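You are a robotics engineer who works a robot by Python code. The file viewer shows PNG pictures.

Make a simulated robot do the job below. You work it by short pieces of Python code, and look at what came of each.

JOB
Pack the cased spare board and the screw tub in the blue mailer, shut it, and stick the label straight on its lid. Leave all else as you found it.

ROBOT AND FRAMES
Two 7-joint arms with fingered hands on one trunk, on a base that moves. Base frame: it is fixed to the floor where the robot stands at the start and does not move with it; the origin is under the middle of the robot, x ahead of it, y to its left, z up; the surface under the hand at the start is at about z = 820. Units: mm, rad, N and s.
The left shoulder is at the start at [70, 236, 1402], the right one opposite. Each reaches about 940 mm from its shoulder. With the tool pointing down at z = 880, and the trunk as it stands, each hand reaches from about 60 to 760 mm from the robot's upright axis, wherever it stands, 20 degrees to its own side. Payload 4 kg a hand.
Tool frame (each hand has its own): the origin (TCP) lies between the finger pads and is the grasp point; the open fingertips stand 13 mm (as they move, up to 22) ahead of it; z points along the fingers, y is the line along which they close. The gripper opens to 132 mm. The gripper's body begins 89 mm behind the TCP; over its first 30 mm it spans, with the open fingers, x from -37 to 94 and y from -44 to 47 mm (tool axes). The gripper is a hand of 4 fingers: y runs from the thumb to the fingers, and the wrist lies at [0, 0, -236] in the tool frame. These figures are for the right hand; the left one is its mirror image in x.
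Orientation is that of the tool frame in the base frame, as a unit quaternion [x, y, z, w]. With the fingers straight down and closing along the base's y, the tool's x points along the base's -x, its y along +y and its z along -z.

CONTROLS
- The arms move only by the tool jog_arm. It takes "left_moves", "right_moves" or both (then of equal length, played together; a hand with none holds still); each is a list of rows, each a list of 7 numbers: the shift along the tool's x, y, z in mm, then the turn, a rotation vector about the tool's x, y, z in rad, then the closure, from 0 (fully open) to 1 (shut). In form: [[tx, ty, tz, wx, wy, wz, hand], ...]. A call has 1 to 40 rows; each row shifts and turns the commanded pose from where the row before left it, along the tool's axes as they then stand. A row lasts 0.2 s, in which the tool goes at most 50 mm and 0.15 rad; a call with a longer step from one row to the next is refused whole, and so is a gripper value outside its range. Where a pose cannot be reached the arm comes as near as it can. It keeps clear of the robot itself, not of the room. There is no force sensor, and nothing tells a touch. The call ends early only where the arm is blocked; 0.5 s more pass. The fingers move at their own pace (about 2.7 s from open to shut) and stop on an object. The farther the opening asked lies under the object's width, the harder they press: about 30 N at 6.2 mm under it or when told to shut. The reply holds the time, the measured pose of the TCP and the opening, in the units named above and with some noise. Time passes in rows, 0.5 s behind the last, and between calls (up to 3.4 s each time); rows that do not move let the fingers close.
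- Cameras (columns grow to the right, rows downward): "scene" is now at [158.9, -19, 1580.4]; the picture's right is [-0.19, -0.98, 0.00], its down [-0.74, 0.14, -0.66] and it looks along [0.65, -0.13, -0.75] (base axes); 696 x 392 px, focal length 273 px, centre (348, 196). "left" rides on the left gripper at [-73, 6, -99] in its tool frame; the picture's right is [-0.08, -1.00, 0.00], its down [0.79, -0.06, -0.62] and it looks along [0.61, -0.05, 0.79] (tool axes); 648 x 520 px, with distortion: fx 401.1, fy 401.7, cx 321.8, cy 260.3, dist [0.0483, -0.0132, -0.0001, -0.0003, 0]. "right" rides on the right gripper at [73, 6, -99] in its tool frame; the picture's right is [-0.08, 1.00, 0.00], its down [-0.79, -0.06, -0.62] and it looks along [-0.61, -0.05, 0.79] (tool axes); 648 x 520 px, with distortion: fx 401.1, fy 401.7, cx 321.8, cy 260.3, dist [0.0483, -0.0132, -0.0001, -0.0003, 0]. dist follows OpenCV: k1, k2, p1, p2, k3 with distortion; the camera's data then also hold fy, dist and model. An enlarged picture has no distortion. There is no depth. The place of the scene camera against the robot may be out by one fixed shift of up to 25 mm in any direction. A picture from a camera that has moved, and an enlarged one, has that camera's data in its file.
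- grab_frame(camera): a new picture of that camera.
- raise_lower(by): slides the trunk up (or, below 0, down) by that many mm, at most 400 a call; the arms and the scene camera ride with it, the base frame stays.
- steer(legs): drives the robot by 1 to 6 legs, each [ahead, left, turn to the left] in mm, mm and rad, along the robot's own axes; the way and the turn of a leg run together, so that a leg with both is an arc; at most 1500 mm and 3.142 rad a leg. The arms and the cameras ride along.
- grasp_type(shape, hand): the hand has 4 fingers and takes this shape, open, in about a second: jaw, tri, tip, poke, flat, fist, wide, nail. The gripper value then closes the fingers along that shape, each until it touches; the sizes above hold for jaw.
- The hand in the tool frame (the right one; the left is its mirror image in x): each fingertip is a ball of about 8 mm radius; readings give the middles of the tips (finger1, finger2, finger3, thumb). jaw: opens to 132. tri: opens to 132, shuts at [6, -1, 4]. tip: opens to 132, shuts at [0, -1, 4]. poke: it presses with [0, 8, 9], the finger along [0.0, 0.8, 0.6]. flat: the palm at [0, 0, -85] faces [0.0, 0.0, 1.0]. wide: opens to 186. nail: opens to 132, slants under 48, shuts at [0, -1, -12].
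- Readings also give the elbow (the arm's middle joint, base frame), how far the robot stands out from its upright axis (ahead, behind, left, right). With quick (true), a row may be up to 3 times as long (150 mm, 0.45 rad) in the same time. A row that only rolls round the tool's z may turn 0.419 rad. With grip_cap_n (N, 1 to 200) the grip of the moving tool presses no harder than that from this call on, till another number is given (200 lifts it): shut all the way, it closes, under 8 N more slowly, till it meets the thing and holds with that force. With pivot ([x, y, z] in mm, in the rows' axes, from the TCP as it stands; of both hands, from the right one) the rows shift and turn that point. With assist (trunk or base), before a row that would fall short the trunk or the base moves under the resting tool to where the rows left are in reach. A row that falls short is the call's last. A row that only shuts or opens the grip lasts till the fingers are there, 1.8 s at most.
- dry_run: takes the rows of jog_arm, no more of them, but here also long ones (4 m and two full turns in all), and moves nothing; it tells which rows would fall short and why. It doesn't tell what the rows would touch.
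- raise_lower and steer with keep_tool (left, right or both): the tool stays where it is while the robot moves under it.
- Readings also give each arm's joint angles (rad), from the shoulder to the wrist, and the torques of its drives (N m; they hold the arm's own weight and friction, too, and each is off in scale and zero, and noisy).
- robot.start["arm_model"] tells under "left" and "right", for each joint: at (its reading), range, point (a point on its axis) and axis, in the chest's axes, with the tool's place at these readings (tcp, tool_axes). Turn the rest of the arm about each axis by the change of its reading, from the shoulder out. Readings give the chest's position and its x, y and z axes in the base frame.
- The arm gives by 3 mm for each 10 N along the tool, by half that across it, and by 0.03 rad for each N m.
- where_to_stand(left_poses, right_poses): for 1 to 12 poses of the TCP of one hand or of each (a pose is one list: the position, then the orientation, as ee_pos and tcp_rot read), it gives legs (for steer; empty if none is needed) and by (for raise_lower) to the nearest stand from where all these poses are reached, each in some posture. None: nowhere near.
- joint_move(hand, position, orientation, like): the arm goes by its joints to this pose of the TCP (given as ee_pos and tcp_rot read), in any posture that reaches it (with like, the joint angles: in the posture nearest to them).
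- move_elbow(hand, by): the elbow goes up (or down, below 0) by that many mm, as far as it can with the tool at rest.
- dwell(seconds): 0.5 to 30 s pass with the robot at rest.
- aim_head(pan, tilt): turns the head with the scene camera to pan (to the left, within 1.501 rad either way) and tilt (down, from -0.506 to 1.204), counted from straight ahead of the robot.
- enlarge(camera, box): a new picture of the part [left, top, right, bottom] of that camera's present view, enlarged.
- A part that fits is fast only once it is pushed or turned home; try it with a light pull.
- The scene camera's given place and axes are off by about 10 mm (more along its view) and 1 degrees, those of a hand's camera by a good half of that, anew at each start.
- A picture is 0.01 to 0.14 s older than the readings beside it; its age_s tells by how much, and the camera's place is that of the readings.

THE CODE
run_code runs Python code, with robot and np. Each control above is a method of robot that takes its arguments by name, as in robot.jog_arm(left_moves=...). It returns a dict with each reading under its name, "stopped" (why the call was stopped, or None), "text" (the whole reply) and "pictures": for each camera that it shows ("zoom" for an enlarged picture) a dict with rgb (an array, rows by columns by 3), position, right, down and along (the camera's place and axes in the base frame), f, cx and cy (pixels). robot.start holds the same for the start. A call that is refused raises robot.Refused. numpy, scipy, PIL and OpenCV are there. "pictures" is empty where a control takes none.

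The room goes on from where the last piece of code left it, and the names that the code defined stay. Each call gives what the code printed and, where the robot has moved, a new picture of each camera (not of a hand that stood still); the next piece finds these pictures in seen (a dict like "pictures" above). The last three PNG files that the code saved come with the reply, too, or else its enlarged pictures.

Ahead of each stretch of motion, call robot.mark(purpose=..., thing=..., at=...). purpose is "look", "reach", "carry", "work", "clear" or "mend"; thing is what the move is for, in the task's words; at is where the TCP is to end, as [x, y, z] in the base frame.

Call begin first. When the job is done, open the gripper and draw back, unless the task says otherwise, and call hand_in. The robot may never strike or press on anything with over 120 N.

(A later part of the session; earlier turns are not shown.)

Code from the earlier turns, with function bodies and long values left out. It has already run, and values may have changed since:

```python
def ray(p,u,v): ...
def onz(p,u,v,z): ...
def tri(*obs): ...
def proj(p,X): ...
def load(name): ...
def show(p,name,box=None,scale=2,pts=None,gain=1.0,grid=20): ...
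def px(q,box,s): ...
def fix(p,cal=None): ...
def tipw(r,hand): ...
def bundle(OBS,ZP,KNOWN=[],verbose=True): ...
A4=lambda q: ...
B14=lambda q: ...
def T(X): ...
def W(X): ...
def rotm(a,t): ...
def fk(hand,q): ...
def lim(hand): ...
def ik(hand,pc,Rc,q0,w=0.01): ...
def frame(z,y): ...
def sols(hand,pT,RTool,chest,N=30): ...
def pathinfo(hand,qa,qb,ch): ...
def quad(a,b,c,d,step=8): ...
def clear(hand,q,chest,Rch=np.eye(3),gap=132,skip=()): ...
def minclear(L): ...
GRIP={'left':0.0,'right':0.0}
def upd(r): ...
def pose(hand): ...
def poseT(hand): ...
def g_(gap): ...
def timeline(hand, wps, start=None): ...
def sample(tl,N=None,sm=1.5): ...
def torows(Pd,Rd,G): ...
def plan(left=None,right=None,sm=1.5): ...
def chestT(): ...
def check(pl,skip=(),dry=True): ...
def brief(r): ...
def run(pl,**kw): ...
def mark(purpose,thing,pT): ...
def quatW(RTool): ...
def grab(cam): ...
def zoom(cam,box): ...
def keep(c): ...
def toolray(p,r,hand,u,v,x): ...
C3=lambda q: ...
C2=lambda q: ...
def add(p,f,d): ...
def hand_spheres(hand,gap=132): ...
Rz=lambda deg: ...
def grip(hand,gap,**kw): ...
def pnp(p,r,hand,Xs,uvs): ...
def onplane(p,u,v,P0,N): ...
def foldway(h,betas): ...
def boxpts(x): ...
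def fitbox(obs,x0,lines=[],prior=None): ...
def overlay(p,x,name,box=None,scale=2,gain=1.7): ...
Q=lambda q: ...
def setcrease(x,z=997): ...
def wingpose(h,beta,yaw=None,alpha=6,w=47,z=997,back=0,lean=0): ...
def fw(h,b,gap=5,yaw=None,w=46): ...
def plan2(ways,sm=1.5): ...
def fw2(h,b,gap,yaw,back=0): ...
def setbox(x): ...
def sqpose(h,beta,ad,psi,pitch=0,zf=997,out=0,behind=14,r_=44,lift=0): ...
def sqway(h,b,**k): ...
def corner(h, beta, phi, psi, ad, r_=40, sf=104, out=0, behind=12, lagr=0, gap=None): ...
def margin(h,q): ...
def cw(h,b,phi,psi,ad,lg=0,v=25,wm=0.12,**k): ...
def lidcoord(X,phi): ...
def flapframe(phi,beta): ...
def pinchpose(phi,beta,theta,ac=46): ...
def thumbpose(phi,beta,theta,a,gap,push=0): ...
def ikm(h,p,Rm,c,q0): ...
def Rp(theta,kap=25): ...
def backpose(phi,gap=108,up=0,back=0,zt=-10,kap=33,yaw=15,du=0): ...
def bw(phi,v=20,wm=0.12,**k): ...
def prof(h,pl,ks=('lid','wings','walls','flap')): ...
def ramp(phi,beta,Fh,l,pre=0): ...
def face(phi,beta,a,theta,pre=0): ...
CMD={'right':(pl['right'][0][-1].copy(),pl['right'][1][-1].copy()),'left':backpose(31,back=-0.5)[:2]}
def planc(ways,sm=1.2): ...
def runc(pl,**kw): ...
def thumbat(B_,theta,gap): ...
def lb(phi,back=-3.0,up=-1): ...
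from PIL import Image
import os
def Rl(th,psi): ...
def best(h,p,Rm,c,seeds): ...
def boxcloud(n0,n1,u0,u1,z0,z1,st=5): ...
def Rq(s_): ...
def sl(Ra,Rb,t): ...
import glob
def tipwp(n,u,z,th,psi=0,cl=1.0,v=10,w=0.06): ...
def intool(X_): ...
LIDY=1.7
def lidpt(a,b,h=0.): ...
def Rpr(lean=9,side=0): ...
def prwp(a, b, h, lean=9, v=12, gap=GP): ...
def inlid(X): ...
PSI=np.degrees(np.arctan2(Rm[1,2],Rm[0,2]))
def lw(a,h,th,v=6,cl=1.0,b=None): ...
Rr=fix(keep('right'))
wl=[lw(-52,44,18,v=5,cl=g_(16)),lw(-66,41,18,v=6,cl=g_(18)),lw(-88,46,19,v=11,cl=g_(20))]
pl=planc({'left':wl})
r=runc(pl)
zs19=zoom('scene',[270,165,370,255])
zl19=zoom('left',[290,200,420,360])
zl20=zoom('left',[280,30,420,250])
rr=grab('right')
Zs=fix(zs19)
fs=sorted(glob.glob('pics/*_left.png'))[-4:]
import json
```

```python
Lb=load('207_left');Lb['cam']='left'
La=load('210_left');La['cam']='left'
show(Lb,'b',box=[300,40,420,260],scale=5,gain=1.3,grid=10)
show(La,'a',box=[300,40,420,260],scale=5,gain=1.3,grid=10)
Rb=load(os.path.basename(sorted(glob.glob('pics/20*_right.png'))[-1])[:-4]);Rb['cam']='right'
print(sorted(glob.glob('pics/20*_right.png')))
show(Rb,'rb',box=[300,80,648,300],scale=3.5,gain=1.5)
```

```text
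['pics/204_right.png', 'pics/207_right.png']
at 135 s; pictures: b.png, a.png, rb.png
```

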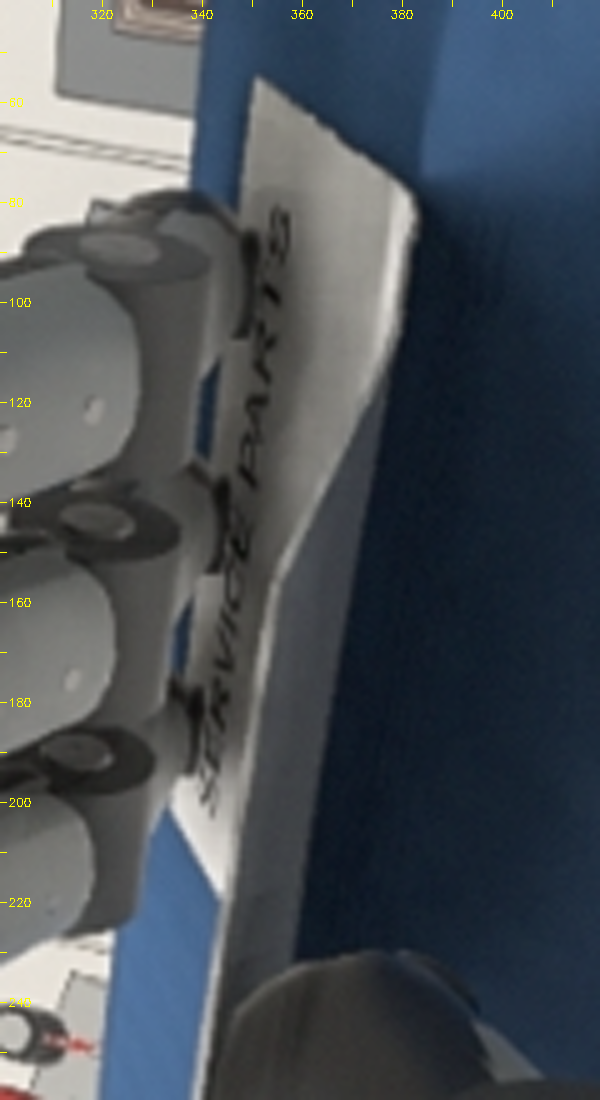

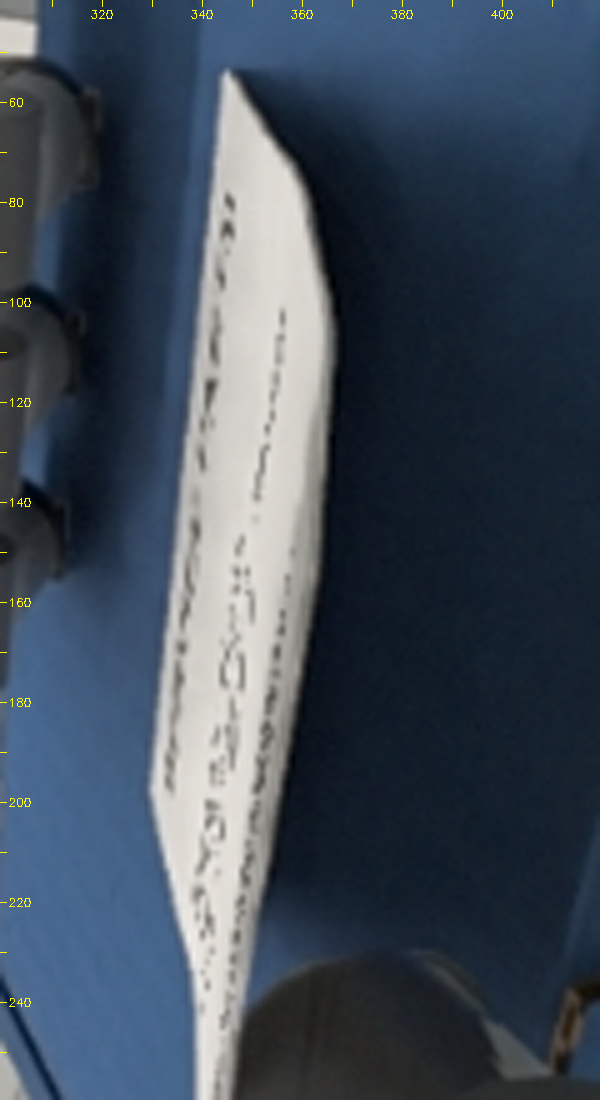

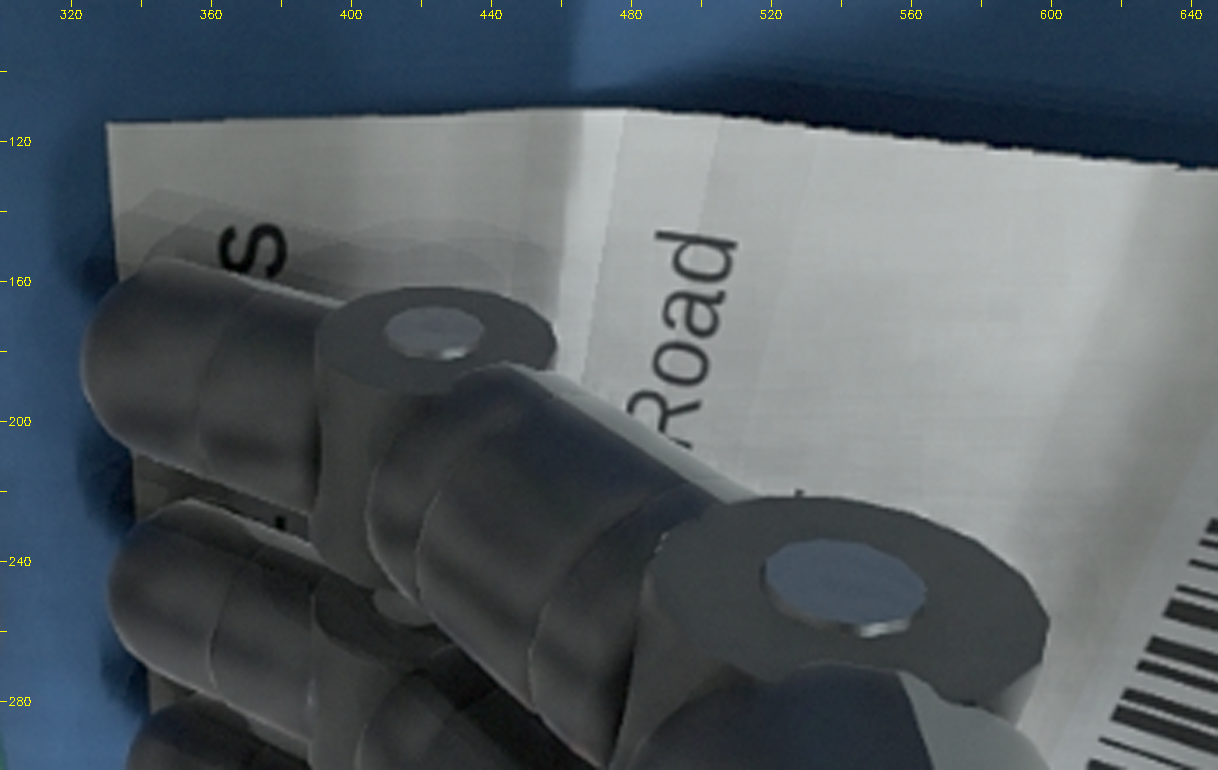

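```python
CMD['right']=tuple(np.array(x) for x in poseT('right')[:2])
pm,Rmm=poseT('left')[:2];p,Rm=CMD['left']
offL=p-pm;print(offL)
THB=np.array([0.3,-20.0,4.0])   # thumb ball in tool frame at gap 20 (reading noise averaged)
THB=np.array(r['left_fingertips'][3]);print(THB)
def lt(a,h,th,v=6,b=0.2,gap=20):
    Rm=Rl(th,PSI);return (lidpt(a,b,h)+offL-Rm@THB,Rm,g_(gap),v,0.04)
for cand in (lt(-82,25,22),lt(-53,19,30),lt(-53,17,32)):
    q,e=ikm('left',cand[0],cand[1],chestT()[0],np.array(r['left_joint angles']))
    c=clear('left',q,*chestT(),20,('flap','wings'));print(q,e,c['lid'],c['walls'])
wl=[lt(-89,25,20.5,v=4),lt(-81,24.5,22,v=5)]
wr=[prwp(47,1,9,v=5,gap=10),prwp(47,1,16,v=5,gap=10)]
pl=planc({'left':wl,'right':wr})
check(pl,skip=('flap','wings'),dry=False)
mark('mend','label',wl[-1][0])
r=runc(pl)
print([inlid(T(t)) for t in tipw(r,'left')][3],[inlid(T(t)) for t in tipw(r,'right')][1])
zs21=zoom('scene',[280,175,355,235])
Zs=fix(zs21)
```

```text
[ 2.25 -0.26  1.76]
[  0.8 -21.2   4.1]
[-0.46 -0.02 -1.01  2.07  1.06 -0.18 -0.43] 0.009656178004303963 22 22
[-0.36 -0.11 -0.94  2.07  1.12 -0.41 -0.54] 0.015499006801723482 14 14
[-0.36 -0.13 -0.93  2.07  1.14 -0.45 -0.57] 0.017364676637061534 12 13
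left 5 rows; ik err 0.0 q [-0.34, 0.04, -1.11, 2.05, 1.2, -0.23, -0.39] {'guide': 248, 'keypad': 214, 'lid': 21, 'burn': 489, 'wall': 512, 'sign': 626, 'walls': 21, 'disp': 605, 'parts': 408, 'table': 70}
right 5 rows; ik err 0.0 q [1.56, 0.15, -1.85, 1.53, -1.25, -0.15, -0.22] {'guide': 174, 'keypad': 74, 'lid': 0, 'burn': 391, 'wall': 341, 'sign': 483, 'walls': 6, 'disp': 549, 'parts': 366, 'table': 69}
left T [ 370.21 -239.28  937.3 ] z [0.93, 0.04, -0.38] y [0.38, 0.01, 0.93] gap 19.2 q [-0.358, 0.042, -1.122, 2.056, 1.206, -0.216, -0.405] elbow [-64.65 -17.96 993.4 ]
right T [ 504.68 -232.36  917.6 ] z [0.16, 0.01, -0.99] y [-0.99, -0.03, -0.16] gap 10.0 q [1.553, 0.162, -1.85, 1.56, -1.253, -0.171, -0.195] elbow [ 394.36 -497.39 1308.1 ]
stopped None t 136.1 base [125.4, -202.8, 0.674] chest [ -23.25 -239.76 1325.5 ]
left joints allow a turn about the tool's z of [2.618, -1.92]
right joints allow a turn about the tool's z of [3.316, -3.142]
off {'right': array([-0.65, -0.02, -5.22]), 'left': array([-1.25, -1.1 , -1.65])}
[-79.2   -1.19  25.99] [46.34  1.25 19.38]
at 136 s; pictures: scene, right, left, 215_zoom.png
```

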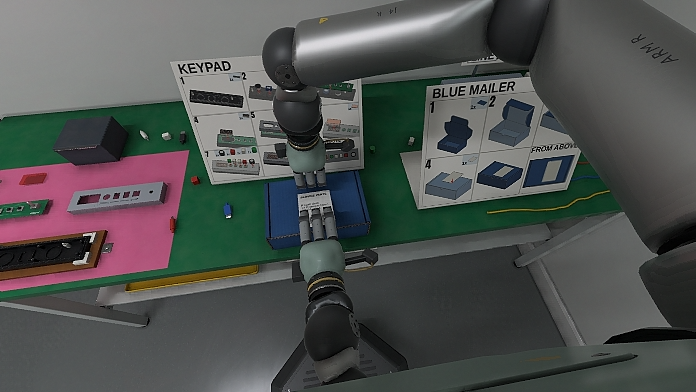

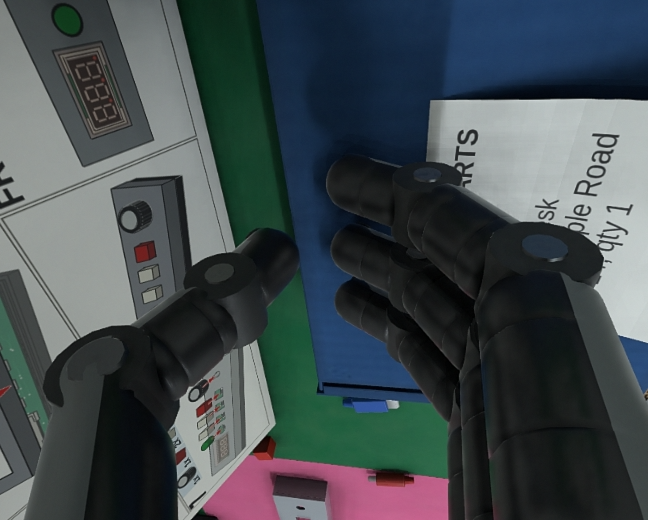

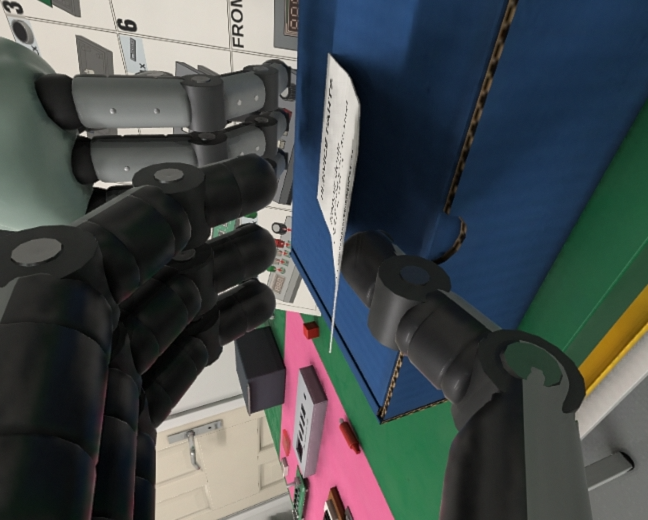

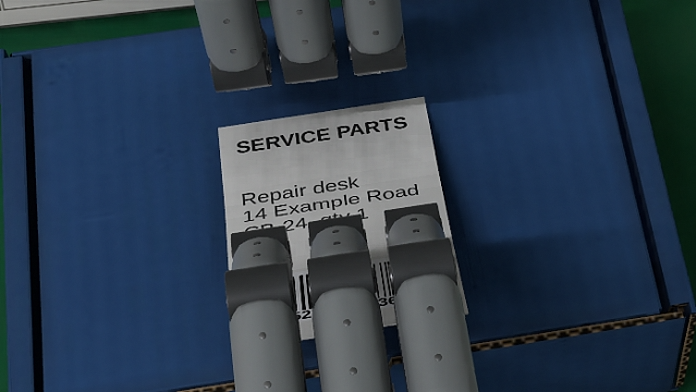

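```python
a1=inlid(T(onz(Zs,425,97,892)));a2=inlid(T(onz(Zs,218,127,892)));print(a1,a2,np.degrees(np.arctan2(a1[0]-a2[0],a2[1]-a1[1])))
print(r['right_joint torques'],r['left_joint torques'],r['left_fingertips'],r['right_fingertips'])
q=np.array(r['right_joint angles'])
J=np.array([(fk('right',q+1e-4*np.eye(7)[i])[0]-fk('right',q)[0])/1e-4 for i in range(7)])/1000
tf=np.array(r['right_joint torques'])
for t in ([15.22,1.47,5.93,-1.01,-0.16,-0.14,0.3],[15.09,2.05,5.48,-1.0,0.27,-0.35,0.31]):
    d=np.array(t)-tf
    F,res,_,_=np.linalg.lstsq(J,-d,rcond=None);print('F on hand',F,res,d)
print(J)
```

```text
[ 27.7  -37.12   0.5 ] [27.82 39.85  0.5 ] -0.08537515931063396
[18.72, 1.64, 8.2, -1.12, -0.22, -0.17, 0.31] [-1.05, -7.62, -3.22, 6.34, -0.89, 0.42, 0.31] [[-23.4, 17.7, 5.0], [-0.4, 18.1, 5.2], [23.5, 17.4, 5.4], [0.6, -19.6, 4.4]] [[22.5, 12.9, 5.4], [-0.2, 13.3, 4.7], [-23.4, 13.8, 5.1], [-0.9, -14.3, 3.4]]
F on hand [-0.48 -0.56  8.02] [0.05] [-3.5  -0.17 -2.27  0.11  0.06  0.03 -0.01]
F on hand [-1.4  -0.44  9.24] [0.46] [-3.63  0.41 -2.72  0.12  0.49 -0.18  0.  ]
[[ 0.4  -0.    0.46]
 [ 0.24 -0.47 -0.  ]
 [ 0.07  0.39  0.31]
 [-0.36  0.13 -0.02]
 [ 0.05  0.31  0.01]
 [-0.23  0.04 -0.04]
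 [-0.   -0.   -0.  ]]
at 136 s; pictures: none, as the robot has not moved
```

```python
def handsph(hand,p,Rm,g):
    out=[]
    def cap(a,b,ra,rb,n=5):
        for t in np.linspace(0,1,n): out.append([*(np.array(a)*(1-t)+np.array(b)*t),ra+(rb-ra)*t])
    for x,s_ in ((-23,1),(0,1),(23,1),(0,-1)):
        P_=[(x,s_*(g/2+8.5),4.5),(x,s_*(0.72*g+17),-17),(x,s_*(48+0.3*min(g,60)),-47),(x,s_*34,-90)]
        cap(P_[0],P_[1],9,11.5);cap(P_[1],P_[2],11.5,11.5);cap(P_[2],P_[3],11.5,12.5)
    cap((0,0,-120),(0,0,-236),47,55,6)
    sx=1 if hand=='right' else -1
    cap((sx*30,6,-125),(sx*76,6,-104),12,20)
    o=np.array(out);return o[:,:3]@Rm.T+p,o[:,3]
def hh(wl_,wr_):
    a,ra=handsph('left',wl_[0],wl_[1],132*(1-wl_[2]));b,rb=handsph('right',wr_[0],wr_[1],132*(1-wr_[2]))
    return (np.linalg.norm(a[:,None]-b[None],axis=2)-ra[:,None]-rb[None]).min()
# true commanded pose of the right hand (it was never re-synced)
pc_,Rc_=CMD['right'];CMD['right']=(pc_+np.array([-0.41,-0.04,-4.98]),Rc_)
def Ra(side=3,fwd=0):
    s_=np.radians(side)
    return Rz(LIDY)@frame([np.sin(np.radians(fwd)),np.sin(s_),-np.cos(s_)],[0,-np.cos(s_),-np.sin(s_)])
def pa_(a,b,h,v=12,side=3):
    # middle finger tip over lid point (a,b), its underside h above the lid; tips in a row along the label
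    Rm=Ra(side); c=lidpt(a,b,h+9.3)
    return (c-Rm@np.array([0,13.3,4.9]),Rm,GRIP['right'],v,0.15)
THB=np.array([0.6,-19.6,4.4]);offL=np.array([1.4,0.6,1.7])
wl=[lt(-66,23,24,v=6,b=-1.2),lt(-51.2,19,26,v=5,b=-1.2)]
wr=[(lidpt(50,-2,38),sl(CMD['right'][1],Ra(),0.5),GRIP['right'],20,0.2),pa_(29,-3,20)]
wr[1]=wr[1][:4]+(0.2,)
print([hh(a,b) for a,b in zip(wl,wr)], hh(wl[1],pa_(29,-3,0)),[round(hh(lt(a_,19,t_,b=-1.2),pa_(29,-3,0)),1) for a_,t_ in ((-54,38),(-58,50),(-64,62))])
pl=planc({'left':wl,'right':wr})
check(pl,skip=('flap','wings'),dry=False)
pl2=planc({'left':wl+[lt(-54,19,38,b=-1.2),lt(-58,19,50,b=-1.2),lt(-64,19,62,b=-1.2)],'right':wr+[pa_(29,-3,0)]*3})
check(pl2,skip=('flap','wings'),dry=True)
```

```text
[np.float64(26.175213517233367), np.float64(18.3132404629215)] 19.777220258312823 [np.float64(15.1), np.float64(9.6), np.float64(2.8)]
left 10 rows; ik err 0.0 q [-0.3, -0.01, -1.04, 2.03, 1.19, -0.36, -0.43] {'guide': 231, 'keypad': 186, 'lid': 10, 'burn': 471, 'wall': 482, 'sign': 606, 'walls': 10, 'disp': 589, 'parts': 395, 'table': 68}
right 10 rows; ik err 0.0 q [1.71, 0.11, -2.05, 1.57, -1.05, 0.14, -1.69] {'guide': 171, 'keypad': 79, 'lid': 10, 'burn': 383, 'wall': 334, 'sign': 479, 'walls': 16, 'disp': 522, 'parts': 348, 'table': 79}
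left 25 rows; ik err 22.8 q [-0.28, -0.37, -0.78, 2.13, 1.44, -0.82, -1.07] {'guide': 227, 'keypad': 177, 'lid': 6, 'burn': 468, 'wall': 477, 'sign': 603, 'walls': 11, 'disp': 585, 'parts': 389, 'table': 68}
right 25 rows; ik err 0.0 q [1.67, 0.1, -2.07, 1.55, -1.03, 0.12, -1.71] {'guide': 171, 'keypad': 79, 'lid': 0, 'burn': 383, 'wall': 334, 'sign': 479, 'walls': 16, 'disp': 522, 'parts': 341, 'table': 69}
every row is in reach
left fingertips at the last pose, as now bent (base frame): [[488.0, 53.0, 928.0], [473.0, 71.0, 928.0], [458.0, 88.0, 928.0], [448.0, 49.0, 912.0]]
every row is in reach
right fingertips at the last pose, as now bent (base frame): [[537.0, 122.0, 902.0], [520.0, 108.0, 902.0], [502.0, 93.0, 902.0], [502.0, 128.0, 905.0]]
at 136 s; pictures: scene
```

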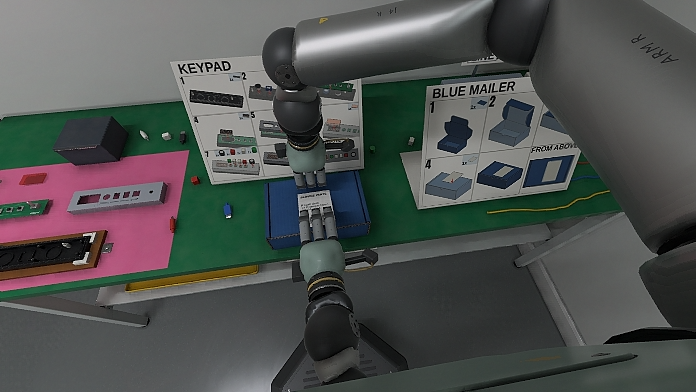

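```python
mark('mend','label',wl[-1][0])
r=runc(pl)
print([inlid(T(t)) for t in tipw(r,'left')][3],[inlid(T(t)) for t in tipw(r,'right')])
TF_R=np.array(r['right_joint torques']);TF_L=np.array(r['left_joint torques']);print(TF_L,TF_R)
zs22=zoom('scene',[280,170,355,230])
```

```text
Traceback (most recent call last):
  File "code128", line 3, in <module>
    r=runc(pl)
  File "code78", line 10, in runc
    r=run(pl,**kw)
  File "code21", line 66, in run
    r=upd(robot.jog_arm(**{k:v[i:i+40] for k,v in rows.items()},**kw))
          ~~~~~~~~~~~~~^^^^^^^^^^^^^^^^^^^^^^^^^^^^^^^^^^^^^^^^^^^^^^
Refused: row 2 steps farther than a row can; nothing moved
at 136 s; pictures: scene
```

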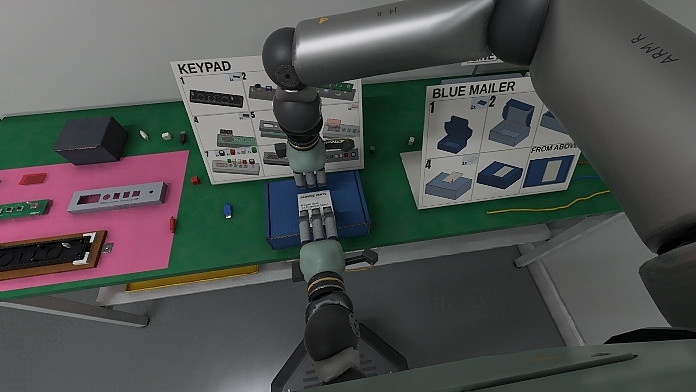

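```python
print(CMD['right'][0],poseT('right')[0],CMD['left'][0],poseT('left')[0])
wr=[w[:4]+(0.135,) for w in wr]
pl=planc({'left':wl,'right':wr})
mark('mend','label',wl[-1][0])
r=runc(pl)
print([inlid(T(t)) for t in tipw(r,'left')][3],[inlid(T(t)) for t in tipw(r,'right')])
TF_R=np.array(r['right_joint torques']);TF_L=np.array(r['left_joint torques']);print(TF_L,TF_R)
zs22=zoom('scene',[280,170,355,230])
```

```text
[ 504.92 -232.38  917.84] [ 504.68 -232.36  917.6 ] [ 371.45 -238.18  938.95] [ 370.21 -239.28  937.3 ]
left T [ 398.91 -236.92  929.7 ] z [0.9, 0.04, -0.44] y [0.44, 0.02, 0.9] gap 20.7 q [-0.3, -0.002, -1.056, 2.039, 1.196, -0.349, -0.431] elbow [-46.62 -33.05 988.6 ]
right T [ 474.79 -222.96  926.2 ] z [0.0, 0.05, -1.0] y [0.03, -1.0, -0.05] gap 10.0 q [1.714, 0.117, -2.042, 1.593, -1.065, 0.134, -1.686] elbow [ 388.64 -481.69 1359.9 ]
stopped None t 139.0 base [125.4, -202.8, 0.674] chest [ -23.29 -239.48 1325.1 ]
left joints allow a turn about the tool's z of [2.618, -1.396]
right joints allow a turn about the tool's z of [4.887, -1.571]
off {'right': array([ 0.1 ,  1.26, -0.19]), 'left': array([-2.01,  0.69, -2.05])}
[-52.61  -0.35  19.85] [array([51.69, -1.29, 28.74]), array([28.98, -1.77, 29.34]), array([ 5.79, -2.3 , 28.84]), array([28.22, 25.73, 32.01])]
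[ 0.6  -7.96 -3.87  5.7  -0.87  0.59  0.23] [18.48  3.09  7.96 -3.03 -0.13 -0.09  0.3 ]
at 139 s; pictures: scene, right, left, 223_zoom.png
```

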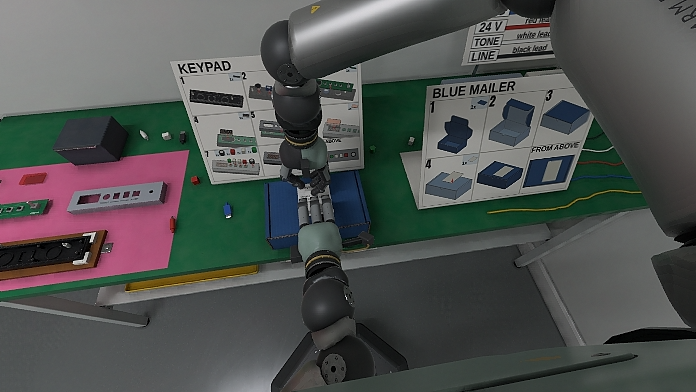

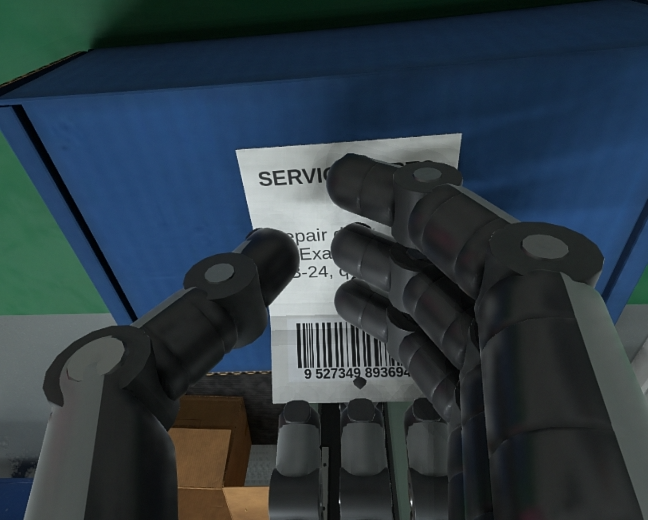

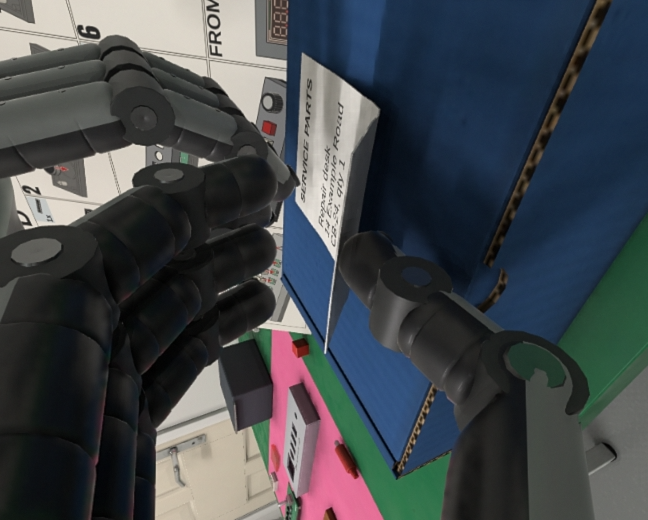

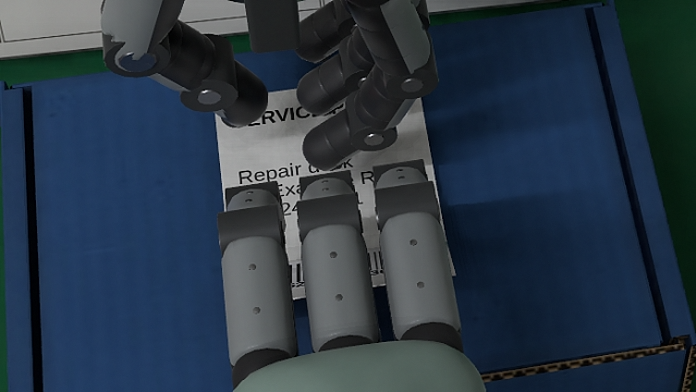

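```python
zr23=zoom('right',[210,110,490,420])
Rr=fix(keep('right'));Ll=fix(keep('left'))
a1=inlid(T(onz(Rr,462,133,892)));a2=inlid(T(onz(Rr,236,150,892)));print(a1,a2,np.degrees(np.arctan2(a1[0]-a2[0],a2[1]-a1[1])))
print('lid back edge / corner',inlid(T(onz(Rr,21,104,891.5))),inlid(T(onz(Rr,640,46,891.5))),'left lid edge',inlid(T(onz(Rr,137,319,891.5))),'right lid edge',inlid(T(onz(Rr,601,293,891.5))))
print('kink L',inlid(T(onz(Rr,270,316,892))))
X_,e=tri((Rr,462,133),(Ll,303,52));print(inlid(T(X_)),e)
X_,e=tri((Rr,273,403),(Ll,326,353));print('near left',inlid(T(X_)),e)
print('kink R',inlid(T(onz(Ll,380,109,892))))
Zs=fix(zs22);print('scene side edges',inlid(T(onz(Zs,215,115,892))),inlid(T(onz(Zs,222,185,892))),inlid(T(onz(Zs,422,97,892))),inlid(T(onz(Zs,432,160,892))))
```

```text
[ 52.53 -36.49   0.5 ] [52.27 40.35  0.5 ] 0.1918073106264135
lid back edge / corner [ 71.97 107.73   0.  ] [ 73.45 -82.5    0.  ] left lid edge [-30.49 108.77   0.  ] right lid edge [ -23.49 -103.42    0.  ]
kink L [-31.17  42.72   0.5 ]
[ 51.78 -36.97  -1.33] [0.0, 0.0]
near left [-54.29  40.45  31.8 ] [0.3, 0.3]
kink R [-18.69 -34.7    0.5 ]
scene side edges [47.2  39.41  0.5 ] [16.45 39.43  0.5 ] [ 41.96 -37.92   0.5 ] [ 13.9  -37.62   0.5 ]
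at 139 s; pictures: 225_zoom.png
```

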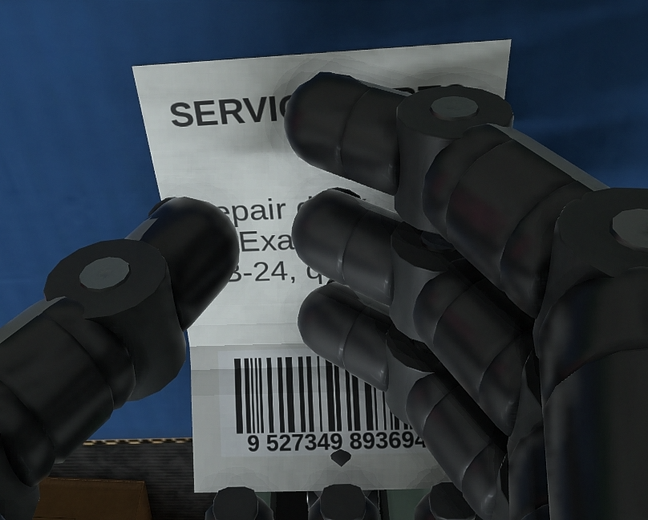

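```python
def force(hand,r,t0):
    q=np.array(r[hand+'_joint angles'])
    J=np.array([(fk(hand,q+1e-4*np.eye(7)[i])[0]-fk(hand,q)[0])/1e-4 for i in range(7)])/1000
    return np.linalg.lstsq(J,-(np.array(r[hand+'_joint torques'])-t0),rcond=None)[0]
wr=[pa_(25,-6,4,v=9),pa_(25,-6,-10,v=4)]
print(hh(CMD['left']+(GRIP['left'],),pa_(25,-6,0)))
pl=planc({'right':wr})
mark('work','label',wr[-1][0])
r=runc(pl)
print([inlid(T(t)) for t in tipw(r,'right')],force('right',r,TF_R),force('left',r,TF_L))
```

```text
16.501439934439027
left T [ 399.76 -238.1   929.1 ] z [0.9, 0.04, -0.43] y [0.43, 0.01, 0.9] gap 20.5 q [-0.297, 0.0, -1.052, 2.03, 1.19, -0.351, -0.424] elbow [-45.99 -29.34 988.5 ]
right T [ 471.03 -227.26  905.1 ] z [0.01, 0.05, -1.0] y [0.03, -1.0, -0.05] gap 11.1 q [1.684, 0.108, -2.084, 1.583, -1.023, 0.105, -1.682] elbow [ 395.52 -482.65 1348.1 ]
stopped None t 141.0 base [125.4, -202.8, 0.674] chest [ -25.52 -239.89 1325.3 ]
right joints allow a turn about the tool's z of [4.887, -1.571]
off {'right': array([0.25, 0.08, 8.71]), 'left': array([-1.16, -0.49, -2.65])}
[array([48.43, -4.6 ,  9.39]), array([24.73, -5.47,  8.58]), array([ 2.54, -4.93,  7.45]), array([24.43, 21.55, 10.89])] [-0.69 -2.48 15.38] [ 2.75 -0.99 -4.12]
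at 141 s; pictures: scene, right
```

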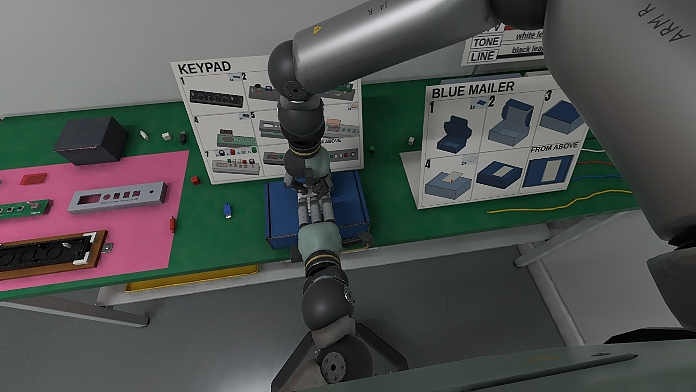

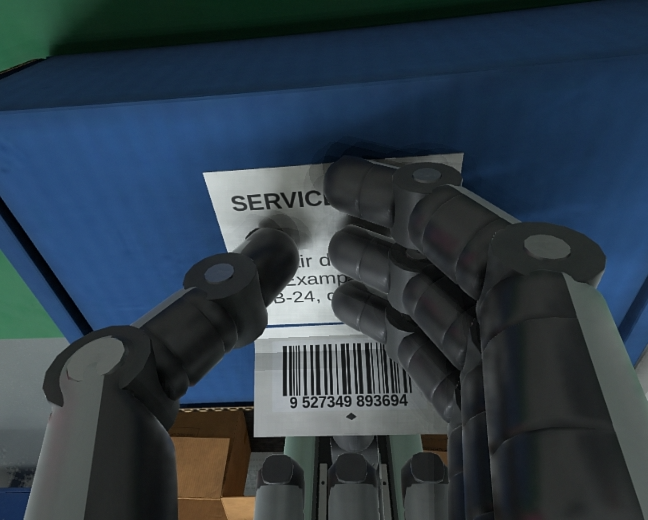

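```python
zr24=zoom('right',[240,280,460,450])
zs24=zoom('scene',[255,165,385,260])
zl24=zoom('left',[270,20,648,420])
```

```text
at 141 s; pictures: 228_zoom.png, 229_zoom.png, 230_zoom.png
```

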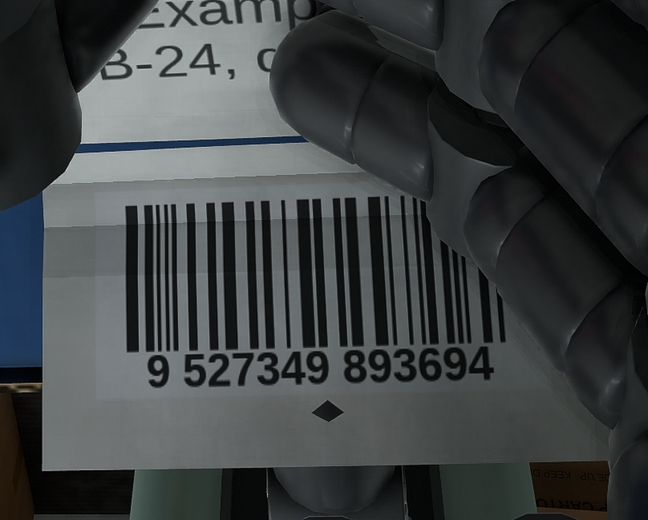

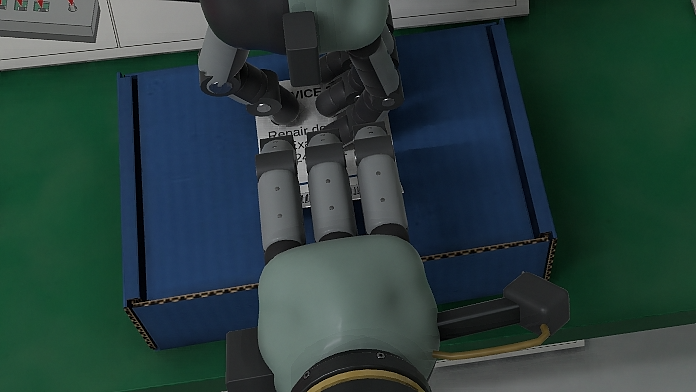

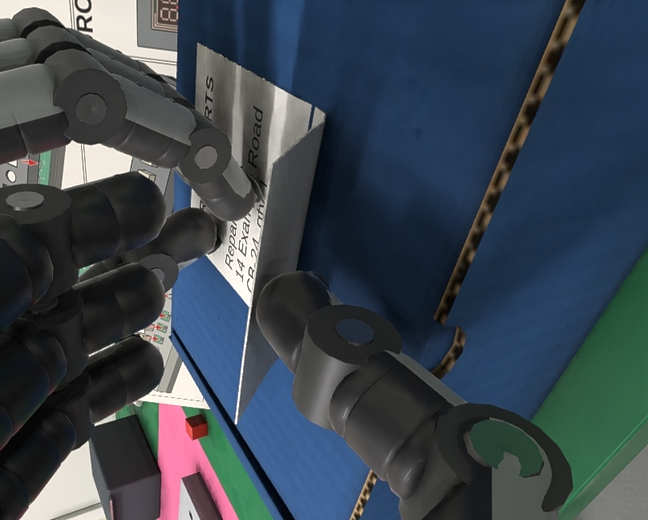

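```python
THB=np.array(r['left_fingertips'][3]);print(THB)
offL=np.array([1.5,0.0,2.2])
wl=[lt(-55,15.5,36,v=4,b=-0.8),lt(-58.5,11,46,v=4,b=-0.8),lt(-69,11,51,v=2.5,b=-0.8)]
wl=[w[:4]+(0.06,) for w in wl]
print([round(hh(w,CMD['right']+(GRIP['right'],)),1) for w in wl])
pl=planc({'left':wl})
check(pl,skip=('flap','wings'),dry=True)
prof('left',pl,('lid','walls'))
```

```text
[  0.  -21.6   3.7]
[np.float64(14.9), np.float64(8.3), np.float64(11.6)]
left 11 rows; ik err 1.6 q [-0.3, -0.37, -0.83, 2.09, 1.44, -0.7, -1.03] {'guide': 226, 'keypad': 176, 'lid': 5, 'burn': 469, 'wall': 477, 'sign': 603, 'walls': 9, 'disp': 585, 'parts': 390, 'table': 68}
left hand would fall short: row 4, 5, 6 (row 4: the arm would meet the robot's body; short by 1.0 mm and 0.052 rad; another posture of the arm reaches the last pose; with assist the robot looks for a place from which the rows are in reach)
left fingertips at the last pose, as now bent (base frame): [[483.0, 49.0, 927.0], [468.0, 67.0, 927.0], [453.0, 84.0, 927.0], [443.0, 46.0, 903.0]]
[10, 11, 11, 12, 10, 9, 7, 6, 6, 6, 6, 6]
at 141 s; pictures: scene
```

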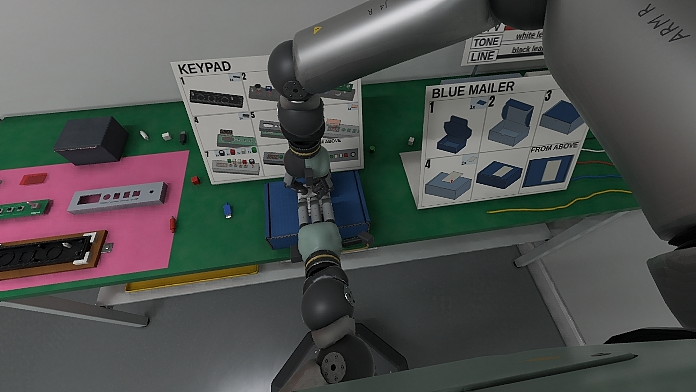

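```python
THB=np.array([0.5,-19.6,4.3])
def lt2(a,h,th,psi,v=4,b=-0.8,gap=20,w=0.07):
    Rm=Rl(th,psi);return (lidpt(a,b,h)+offL-Rm@THB,Rm,g_(gap),v,w)
wl=[lt2(-54.5,16,35,-6),lt2(-58,11.5,45,-13),lt2(-69,11.5,49,-15,v=2.5)]
print([round(hh(w,CMD['right']+(GRIP['right'],)),1) for w in wl])
pl=planc({'left':wl})
check(pl,skip=('flap','wings'),dry=True)
prof('left',pl,('lid','walls'))
```

```text
[np.float64(18.5), np.float64(8.1), np.float64(12.2)]
left 12 rows; ik err 0.0 q [-0.21, -0.12, -0.89, 2.19, 1.38, -1.0, -1.03] {'guide': 231, 'keypad': 175, 'lid': 6, 'burn': 468, 'wall': 476, 'sign': 604, 'walls': 8, 'disp': 589, 'parts': 395, 'table': 68}
every row is in reach
left fingertips at the last pose, as now bent (base frame): [[479.0, 36.0, 928.0], [470.0, 57.0, 928.0], [461.0, 78.0, 928.0], [442.0, 45.0, 903.0]]
[10, 11, 11, 11, 10, 9, 7, 6, 6, 6, 6, 6, 6]
at 141 s; pictures: scene
```

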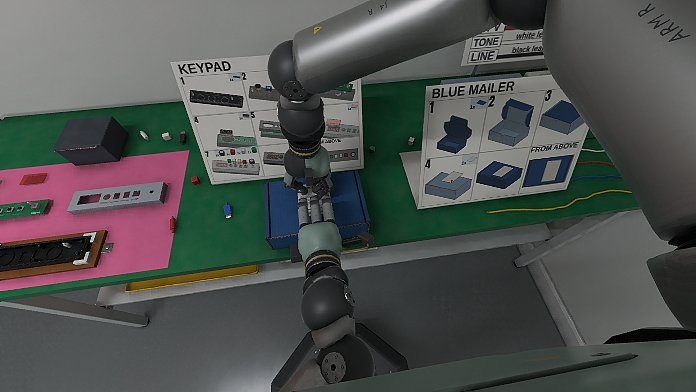

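```python
mark('clear','label',wl[-1][0])
r=runc(pl)
print([inlid(T(t)) for t in tipw(r,'right')],force('right',r,TF_R))
print(inlid(T(tipw(r,'left')[3])),r['left_fingertips'][3])
rr=grab('right');Image.fromarray(rr['rgb']).save('rr.png')
```

```text
left T [ 388.03 -241.85  920.1 ] z [0.63, -0.17, -0.76] y [0.73, -0.2, 0.66] gap 19.6 q [-0.199, -0.105, -0.915, 2.196, 1.421, -0.991, -1.045] elbow [-10.57 -64.85 984.1 ]
right T [ 471.04 -226.76  905.5 ] z [0.01, 0.05, -1.0] y [0.03, -1.0, -0.05] gap 10.1 q [1.688, 0.108, -2.082, 1.585, -1.025, 0.103, -1.682] elbow [ 391.62 -480.34 1352.  ]
stopped None t 143.9 base [125.4, -202.8, 0.674] chest [ -26.64 -239.39 1324.2 ]
left joints allow a turn about the tool's z of [1.92, 0.0]
off {'right': array([0.26, 0.58, 9.11]), 'left': array([-1.96, -0.32, -1.2 ])}
[array([48.13, -5.53,  7.58]), array([25.82, -5.96,  8.38]), array([ 2.42, -5.76,  8.59]), array([24.41, 22.04, 11.25])] [-1.26 -1.71 18.33]
[-70.    -1.82  14.52] [-0.4, -18.5, 2.6]
at 144 s; pictures: scene, left, rr.png
```

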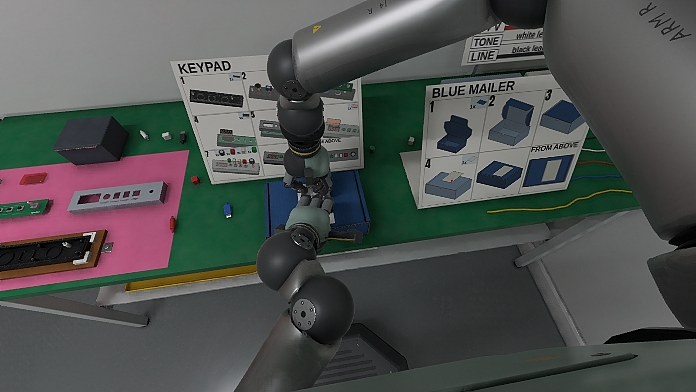

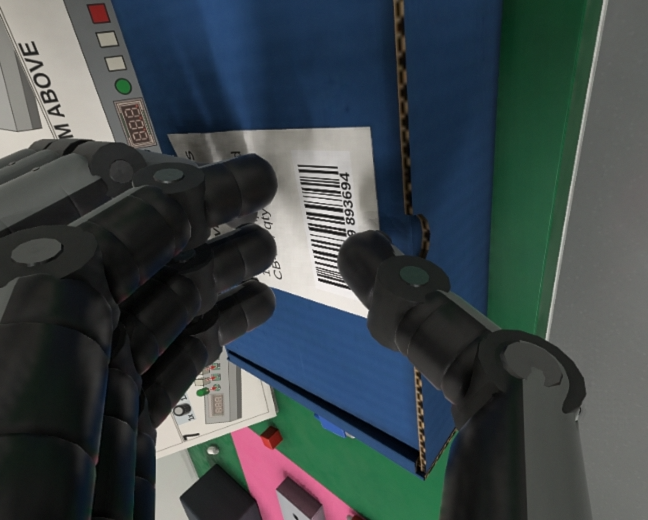

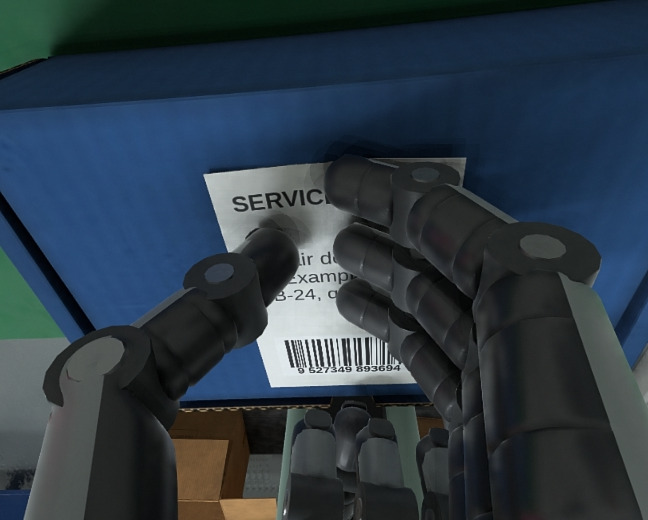

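```python
def pb_(a,b,h,v=12,fwd=2.0,side=2):
    Rm=Ra(side,fwd); c=lidpt(a,b,h+9.3)
    return (c-Rm@np.array([0,13.3,4.9]),Rm,GRIP['right'],v,0.1)
p,Rm=CMD['left']
wl=[(p+np.array([-8,10,26]),Rl(49,-19),g_(22),16,0.08),(np.array([368,-150,985.]),Rl(51,-28),g_(55),36,0.1),(np.array([360,-30,1030.]),Rl(55,-28),g_(110),36,0.1)]
wr=[pb_(25,-6,5,v=8,fwd=0.7),pb_(24.5,18,12,v=12,fwd=1.5),pb_(24,33,8,v=12)]
print([round(hh(a,b),1) for a,b in zip(wl,wr)])
pl=planc({'left':wl,'right':wr})
check(pl,skip=('flap','wings'),dry=True)
```

```text
[np.float64(15.0), np.float64(22.4), np.float64(60.5)]
left 12 rows; ik err 54.1 q [-0.08, -0.34, 0.19, 2.48, 0.33, -1.98, -1.09] {'guide': 231, 'keypad': 181, 'lid': 6, 'burn': 472, 'wall': 440, 'sign': 609, 'walls': 8, 'disp': 433, 'parts': 252, 'table': 74}
right 12 rows; ik err 0.0 q [1.69, 0.0, -2.06, 1.51, -1.05, 0.12, -1.64] {'guide': 201, 'keypad': 89, 'lid': -7, 'burn': 407, 'wall': 339, 'sign': 494, 'walls': 19, 'disp': 494, 'parts': 311, 'table': 59}
left hand would fall short: row 2, 3, 4, 5, 6, 7, 8, 9, 10, 11, 12 (row 2: the arm would meet the robot's body; short by 14.0 mm and 0.035 rad; the last pose is in reach with the trunk moved by 100.0 mm; with assist the robot looks for a place from which the rows are in reach)
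left fingertips at the last pose, as now bent (base frame): [[323.0, 179.0, 1036.0], [319.0, 202.0, 1036.0], [315.0, 224.0, 1036.0], [288.0, 196.0, 1016.0]]
every row is in reach
right fingertips at the last pose, as now bent (base frame): [[510.0, 147.0, 910.0], [493.0, 132.0, 909.0], [475.0, 118.0, 909.0], [475.0, 153.0, 912.0]]
at 144 s; pictures: scene
```

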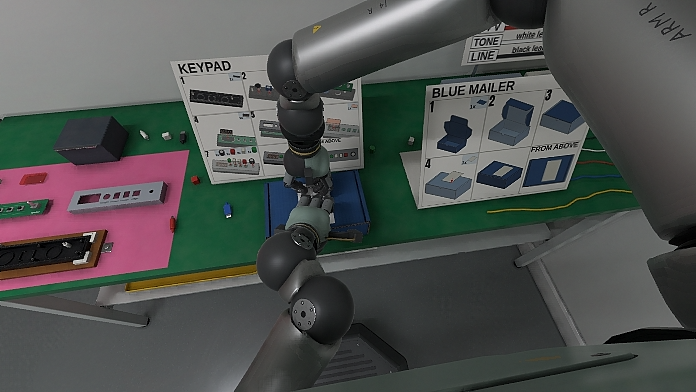

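```python
wl=[(p+np.array([-2,12,22]),Rl(42,-15),g_(22),16,0.08),(np.array([388,-120,965.]),Rl(32,-15),g_(50),36,0.1),(np.array([400,50,990.]),Rl(26,-10),g_(110),40,0.1)]
print([round(hh(a,b),1) for a,b in zip(wl,wr)])
pl=planc({'left':wl,'right':wr})
check(pl,skip=('flap','wings'),dry=True)
prof('left',pl,('lid','walls'))
```

```text
[np.float64(20.7), np.float64(37.7), np.float64(158.9)]
left 13 rows; ik err 1.1 q [1.27, 1.44, -2.54, 2.46, 0.99, -0.54, 0.81] {'guide': 231, 'keypad': 181, 'lid': 6, 'burn': 472, 'wall': 461, 'sign': 609, 'walls': 8, 'disp': 375, 'parts': 196, 'table': 74}
right 13 rows; ik err 0.0 q [1.69, 0.0, -2.06, 1.51, -1.05, 0.12, -1.64] {'guide': 201, 'keypad': 89, 'lid': -7, 'burn': 407, 'wall': 339, 'sign': 494, 'walls': 19, 'disp': 494, 'parts': 311, 'table': 59}
left hand would fall short: row 2, 3, 4, 5, 6, 7, 8 (row 2: the arm would meet the robot's body; short by 5.0 mm and 0.017 rad; another posture of the arm reaches the last pose; with assist the robot looks for a place from which the rows are in reach)
left fingertips at the last pose, as now bent (base frame): [[305.0, 272.0, 1004.0], [294.0, 292.0, 1004.0], [284.0, 312.0, 1004.0], [278.0, 284.0, 971.0]]
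every row is in reach
right fingertips at the last pose, as now bent (base frame): [[510.0, 147.0, 910.0], [493.0, 132.0, 909.0], [475.0, 118.0, 908.0], [476.0, 153.0, 912.0]]
[6, 10, 20, 27, 30, 32, 35, 46, 64, 86, 110, 135, 159, 170]
at 144 s; pictures: scene
```

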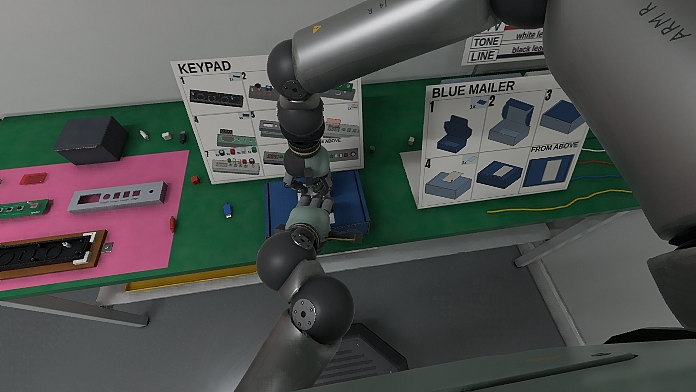

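```python
best_=None
for w0,w1,w2 in (
  (lt2(-70,23,33,-12,v=12,b=8,w=0.1),(np.array([412,-125,950.]),Rl(18,-10),g_(40),36,0.1),(np.array([455,50,975.]),Rl(14,-3),g_(110),40,0.1)),
  (lt2(-70,22,28,-8,v=12,b=4,w=0.12),(np.array([420,-130,948.]),Rl(12,-4),g_(36),36,0.1),(np.array([480,60,975.]),Rl(10,3),g_(110),40,0.1))):
    wl=[w0,w1,w2]
    print([round(hh(a,b),1) for a,b in zip(wl,wr)])
    pl=planc({'left':wl,'right':wr})
    check(pl,skip=('flap','wings'),dry=True)
    prof('left',pl,('lid','walls'))
```

```text
[np.float64(36.5), np.float64(25.8), np.float64(138.1)]
left 15 rows; ik err 0.0 q [-0.35, 1.04, -0.67, 2.25, 0.8, -0.4, 0.56] {'guide': 231, 'keypad': 150, 'lid': 6, 'burn': 472, 'wall': 420, 'sign': 609, 'walls': 8, 'disp': 342, 'parts': 145, 'table': 74}
right 15 rows; ik err 0.0 q [1.69, 0.0, -2.06, 1.51, -1.05, 0.12, -1.64] {'guide': 201, 'keypad': 89, 'lid': -8, 'burn': 407, 'wall': 339, 'sign': 494, 'walls': 19, 'disp': 494, 'parts': 311, 'table': 59}
every row is in reach
left fingertips at the last pose, as now bent (base frame): [[347.0, 307.0, 991.0], [334.0, 325.0, 991.0], [321.0, 344.0, 991.0], [325.0, 319.0, 956.0]]
every row is in reach
right fingertips at the last pose, as now bent (base frame): [[511.0, 147.0, 910.0], [494.0, 132.0, 909.0], [475.0, 118.0, 909.0], [476.0, 153.0, 912.0]]
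[6, 7, 11, 15, 18, 18, 16, 14, 27, 44, 64, 85, 104, 115, 128, 134]
[np.float64(37.0), np.float64(18.2), np.float64(116.9)]
left 15 rows; ik err 0.0 q [-0.27, 0.91, -0.7, 2.17, 0.88, -0.38, 0.48] {'guide': 231, 'keypad': 126, 'lid': 6, 'burn': 472, 'wall': 399, 'sign': 609, 'walls': 4, 'disp': 323, 'parts': 123, 'table': 70}
right 15 rows; ik err 0.0 q [1.69, 0.0, -2.06, 1.51, -1.05, 0.12, -1.64] {'guide': 201, 'keypad': 89, 'lid': -8, 'burn': 407, 'wall': 339, 'sign': 494, 'walls': 19, 'disp': 494, 'parts': 311, 'table': 59}
every row is in reach
left fingertips at the last pose, as now bent (base frame): [[361.0, 331.0, 991.0], [346.0, 349.0, 992.0], [331.0, 366.0, 992.0], [339.0, 343.0, 955.0]]
every row is in reach
right fingertips at the last pose, as now bent (base frame): [[510.0, 147.0, 910.0], [493.0, 132.0, 909.0], [475.0, 118.0, 909.0], [475.0, 153.0, 912.0]]
[6, 7, 10, 14, 16, 15, 9, 4, 15, 37, 60, 81, 90, 104, 120, 127]
at 144 s; pictures: scene
```

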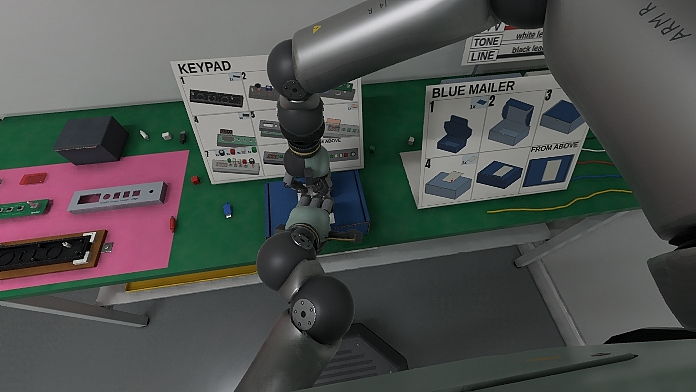

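```python
wl=[lt2(-70,23,33,-12,v=12,b=8,w=0.1),(np.array([412,-125,953.]),Rl(18,-10),g_(40),36,0.1),(np.array([455,50,980.]),Rl(14,-3),g_(110),40,0.1)]
Lw=[CMD['left']+(GRIP['left'],)]+wl;Rw=[CMD['right']+(GRIP['right'],)]+wr
def mix(a,b,t): return (a[0]*(1-t)+b[0]*t,sl(a[1],b[1],t),a[2]*(1-t)+b[2]*t)
m=min(hh(mix(Lw[i],Lw[i+1],t),mix(Rw[i],Rw[i+1],t)) for i in range(3) for t in np.linspace(0,1,8));print(m)
pl=planc({'left':wl,'right':wr})
if m>8:
    mark('clear','label',wl[-1][0])
    r=runc(pl)
    TF_R=np.array(r['right_joint torques'])
    zs25=zoom('scene',[255,165,385,260])
```

```text
12.19479635887049
left T [455.26  50.73 979.6 ] z [0.97, -0.05, -0.25] y [0.25, -0.02, 0.97] gap 108.5 q [-0.435, 0.998, -0.569, 2.281, 0.754, -0.389, 0.511] elbow [ -22.74  282.7  1129.5 ]
right T [ 469.19 -186.74  915.9 ] z [0.03, 0.03, -1.0] y [0.03, -1.0, -0.03] gap 10.2 q [1.693, 0.007, -2.053, 1.538, -1.061, 0.103, -1.625] elbow [ 391.83 -445.14 1354.  ]
stopped None t 148.1 base [125.4, -202.8, 0.674] chest [ -23.67 -236.89 1325.7 ]
left joints allow a turn about the tool's z of [3.491, -2.618]
right joints allow a turn about the tool's z of [4.712, -1.745]
off {'right': array([0.74, 1.55, 1.74]), 'left': array([ 0.26,  0.73, -0.4 ])}
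at 148 s; pictures: scene, right, left, 250_zoom.png
```

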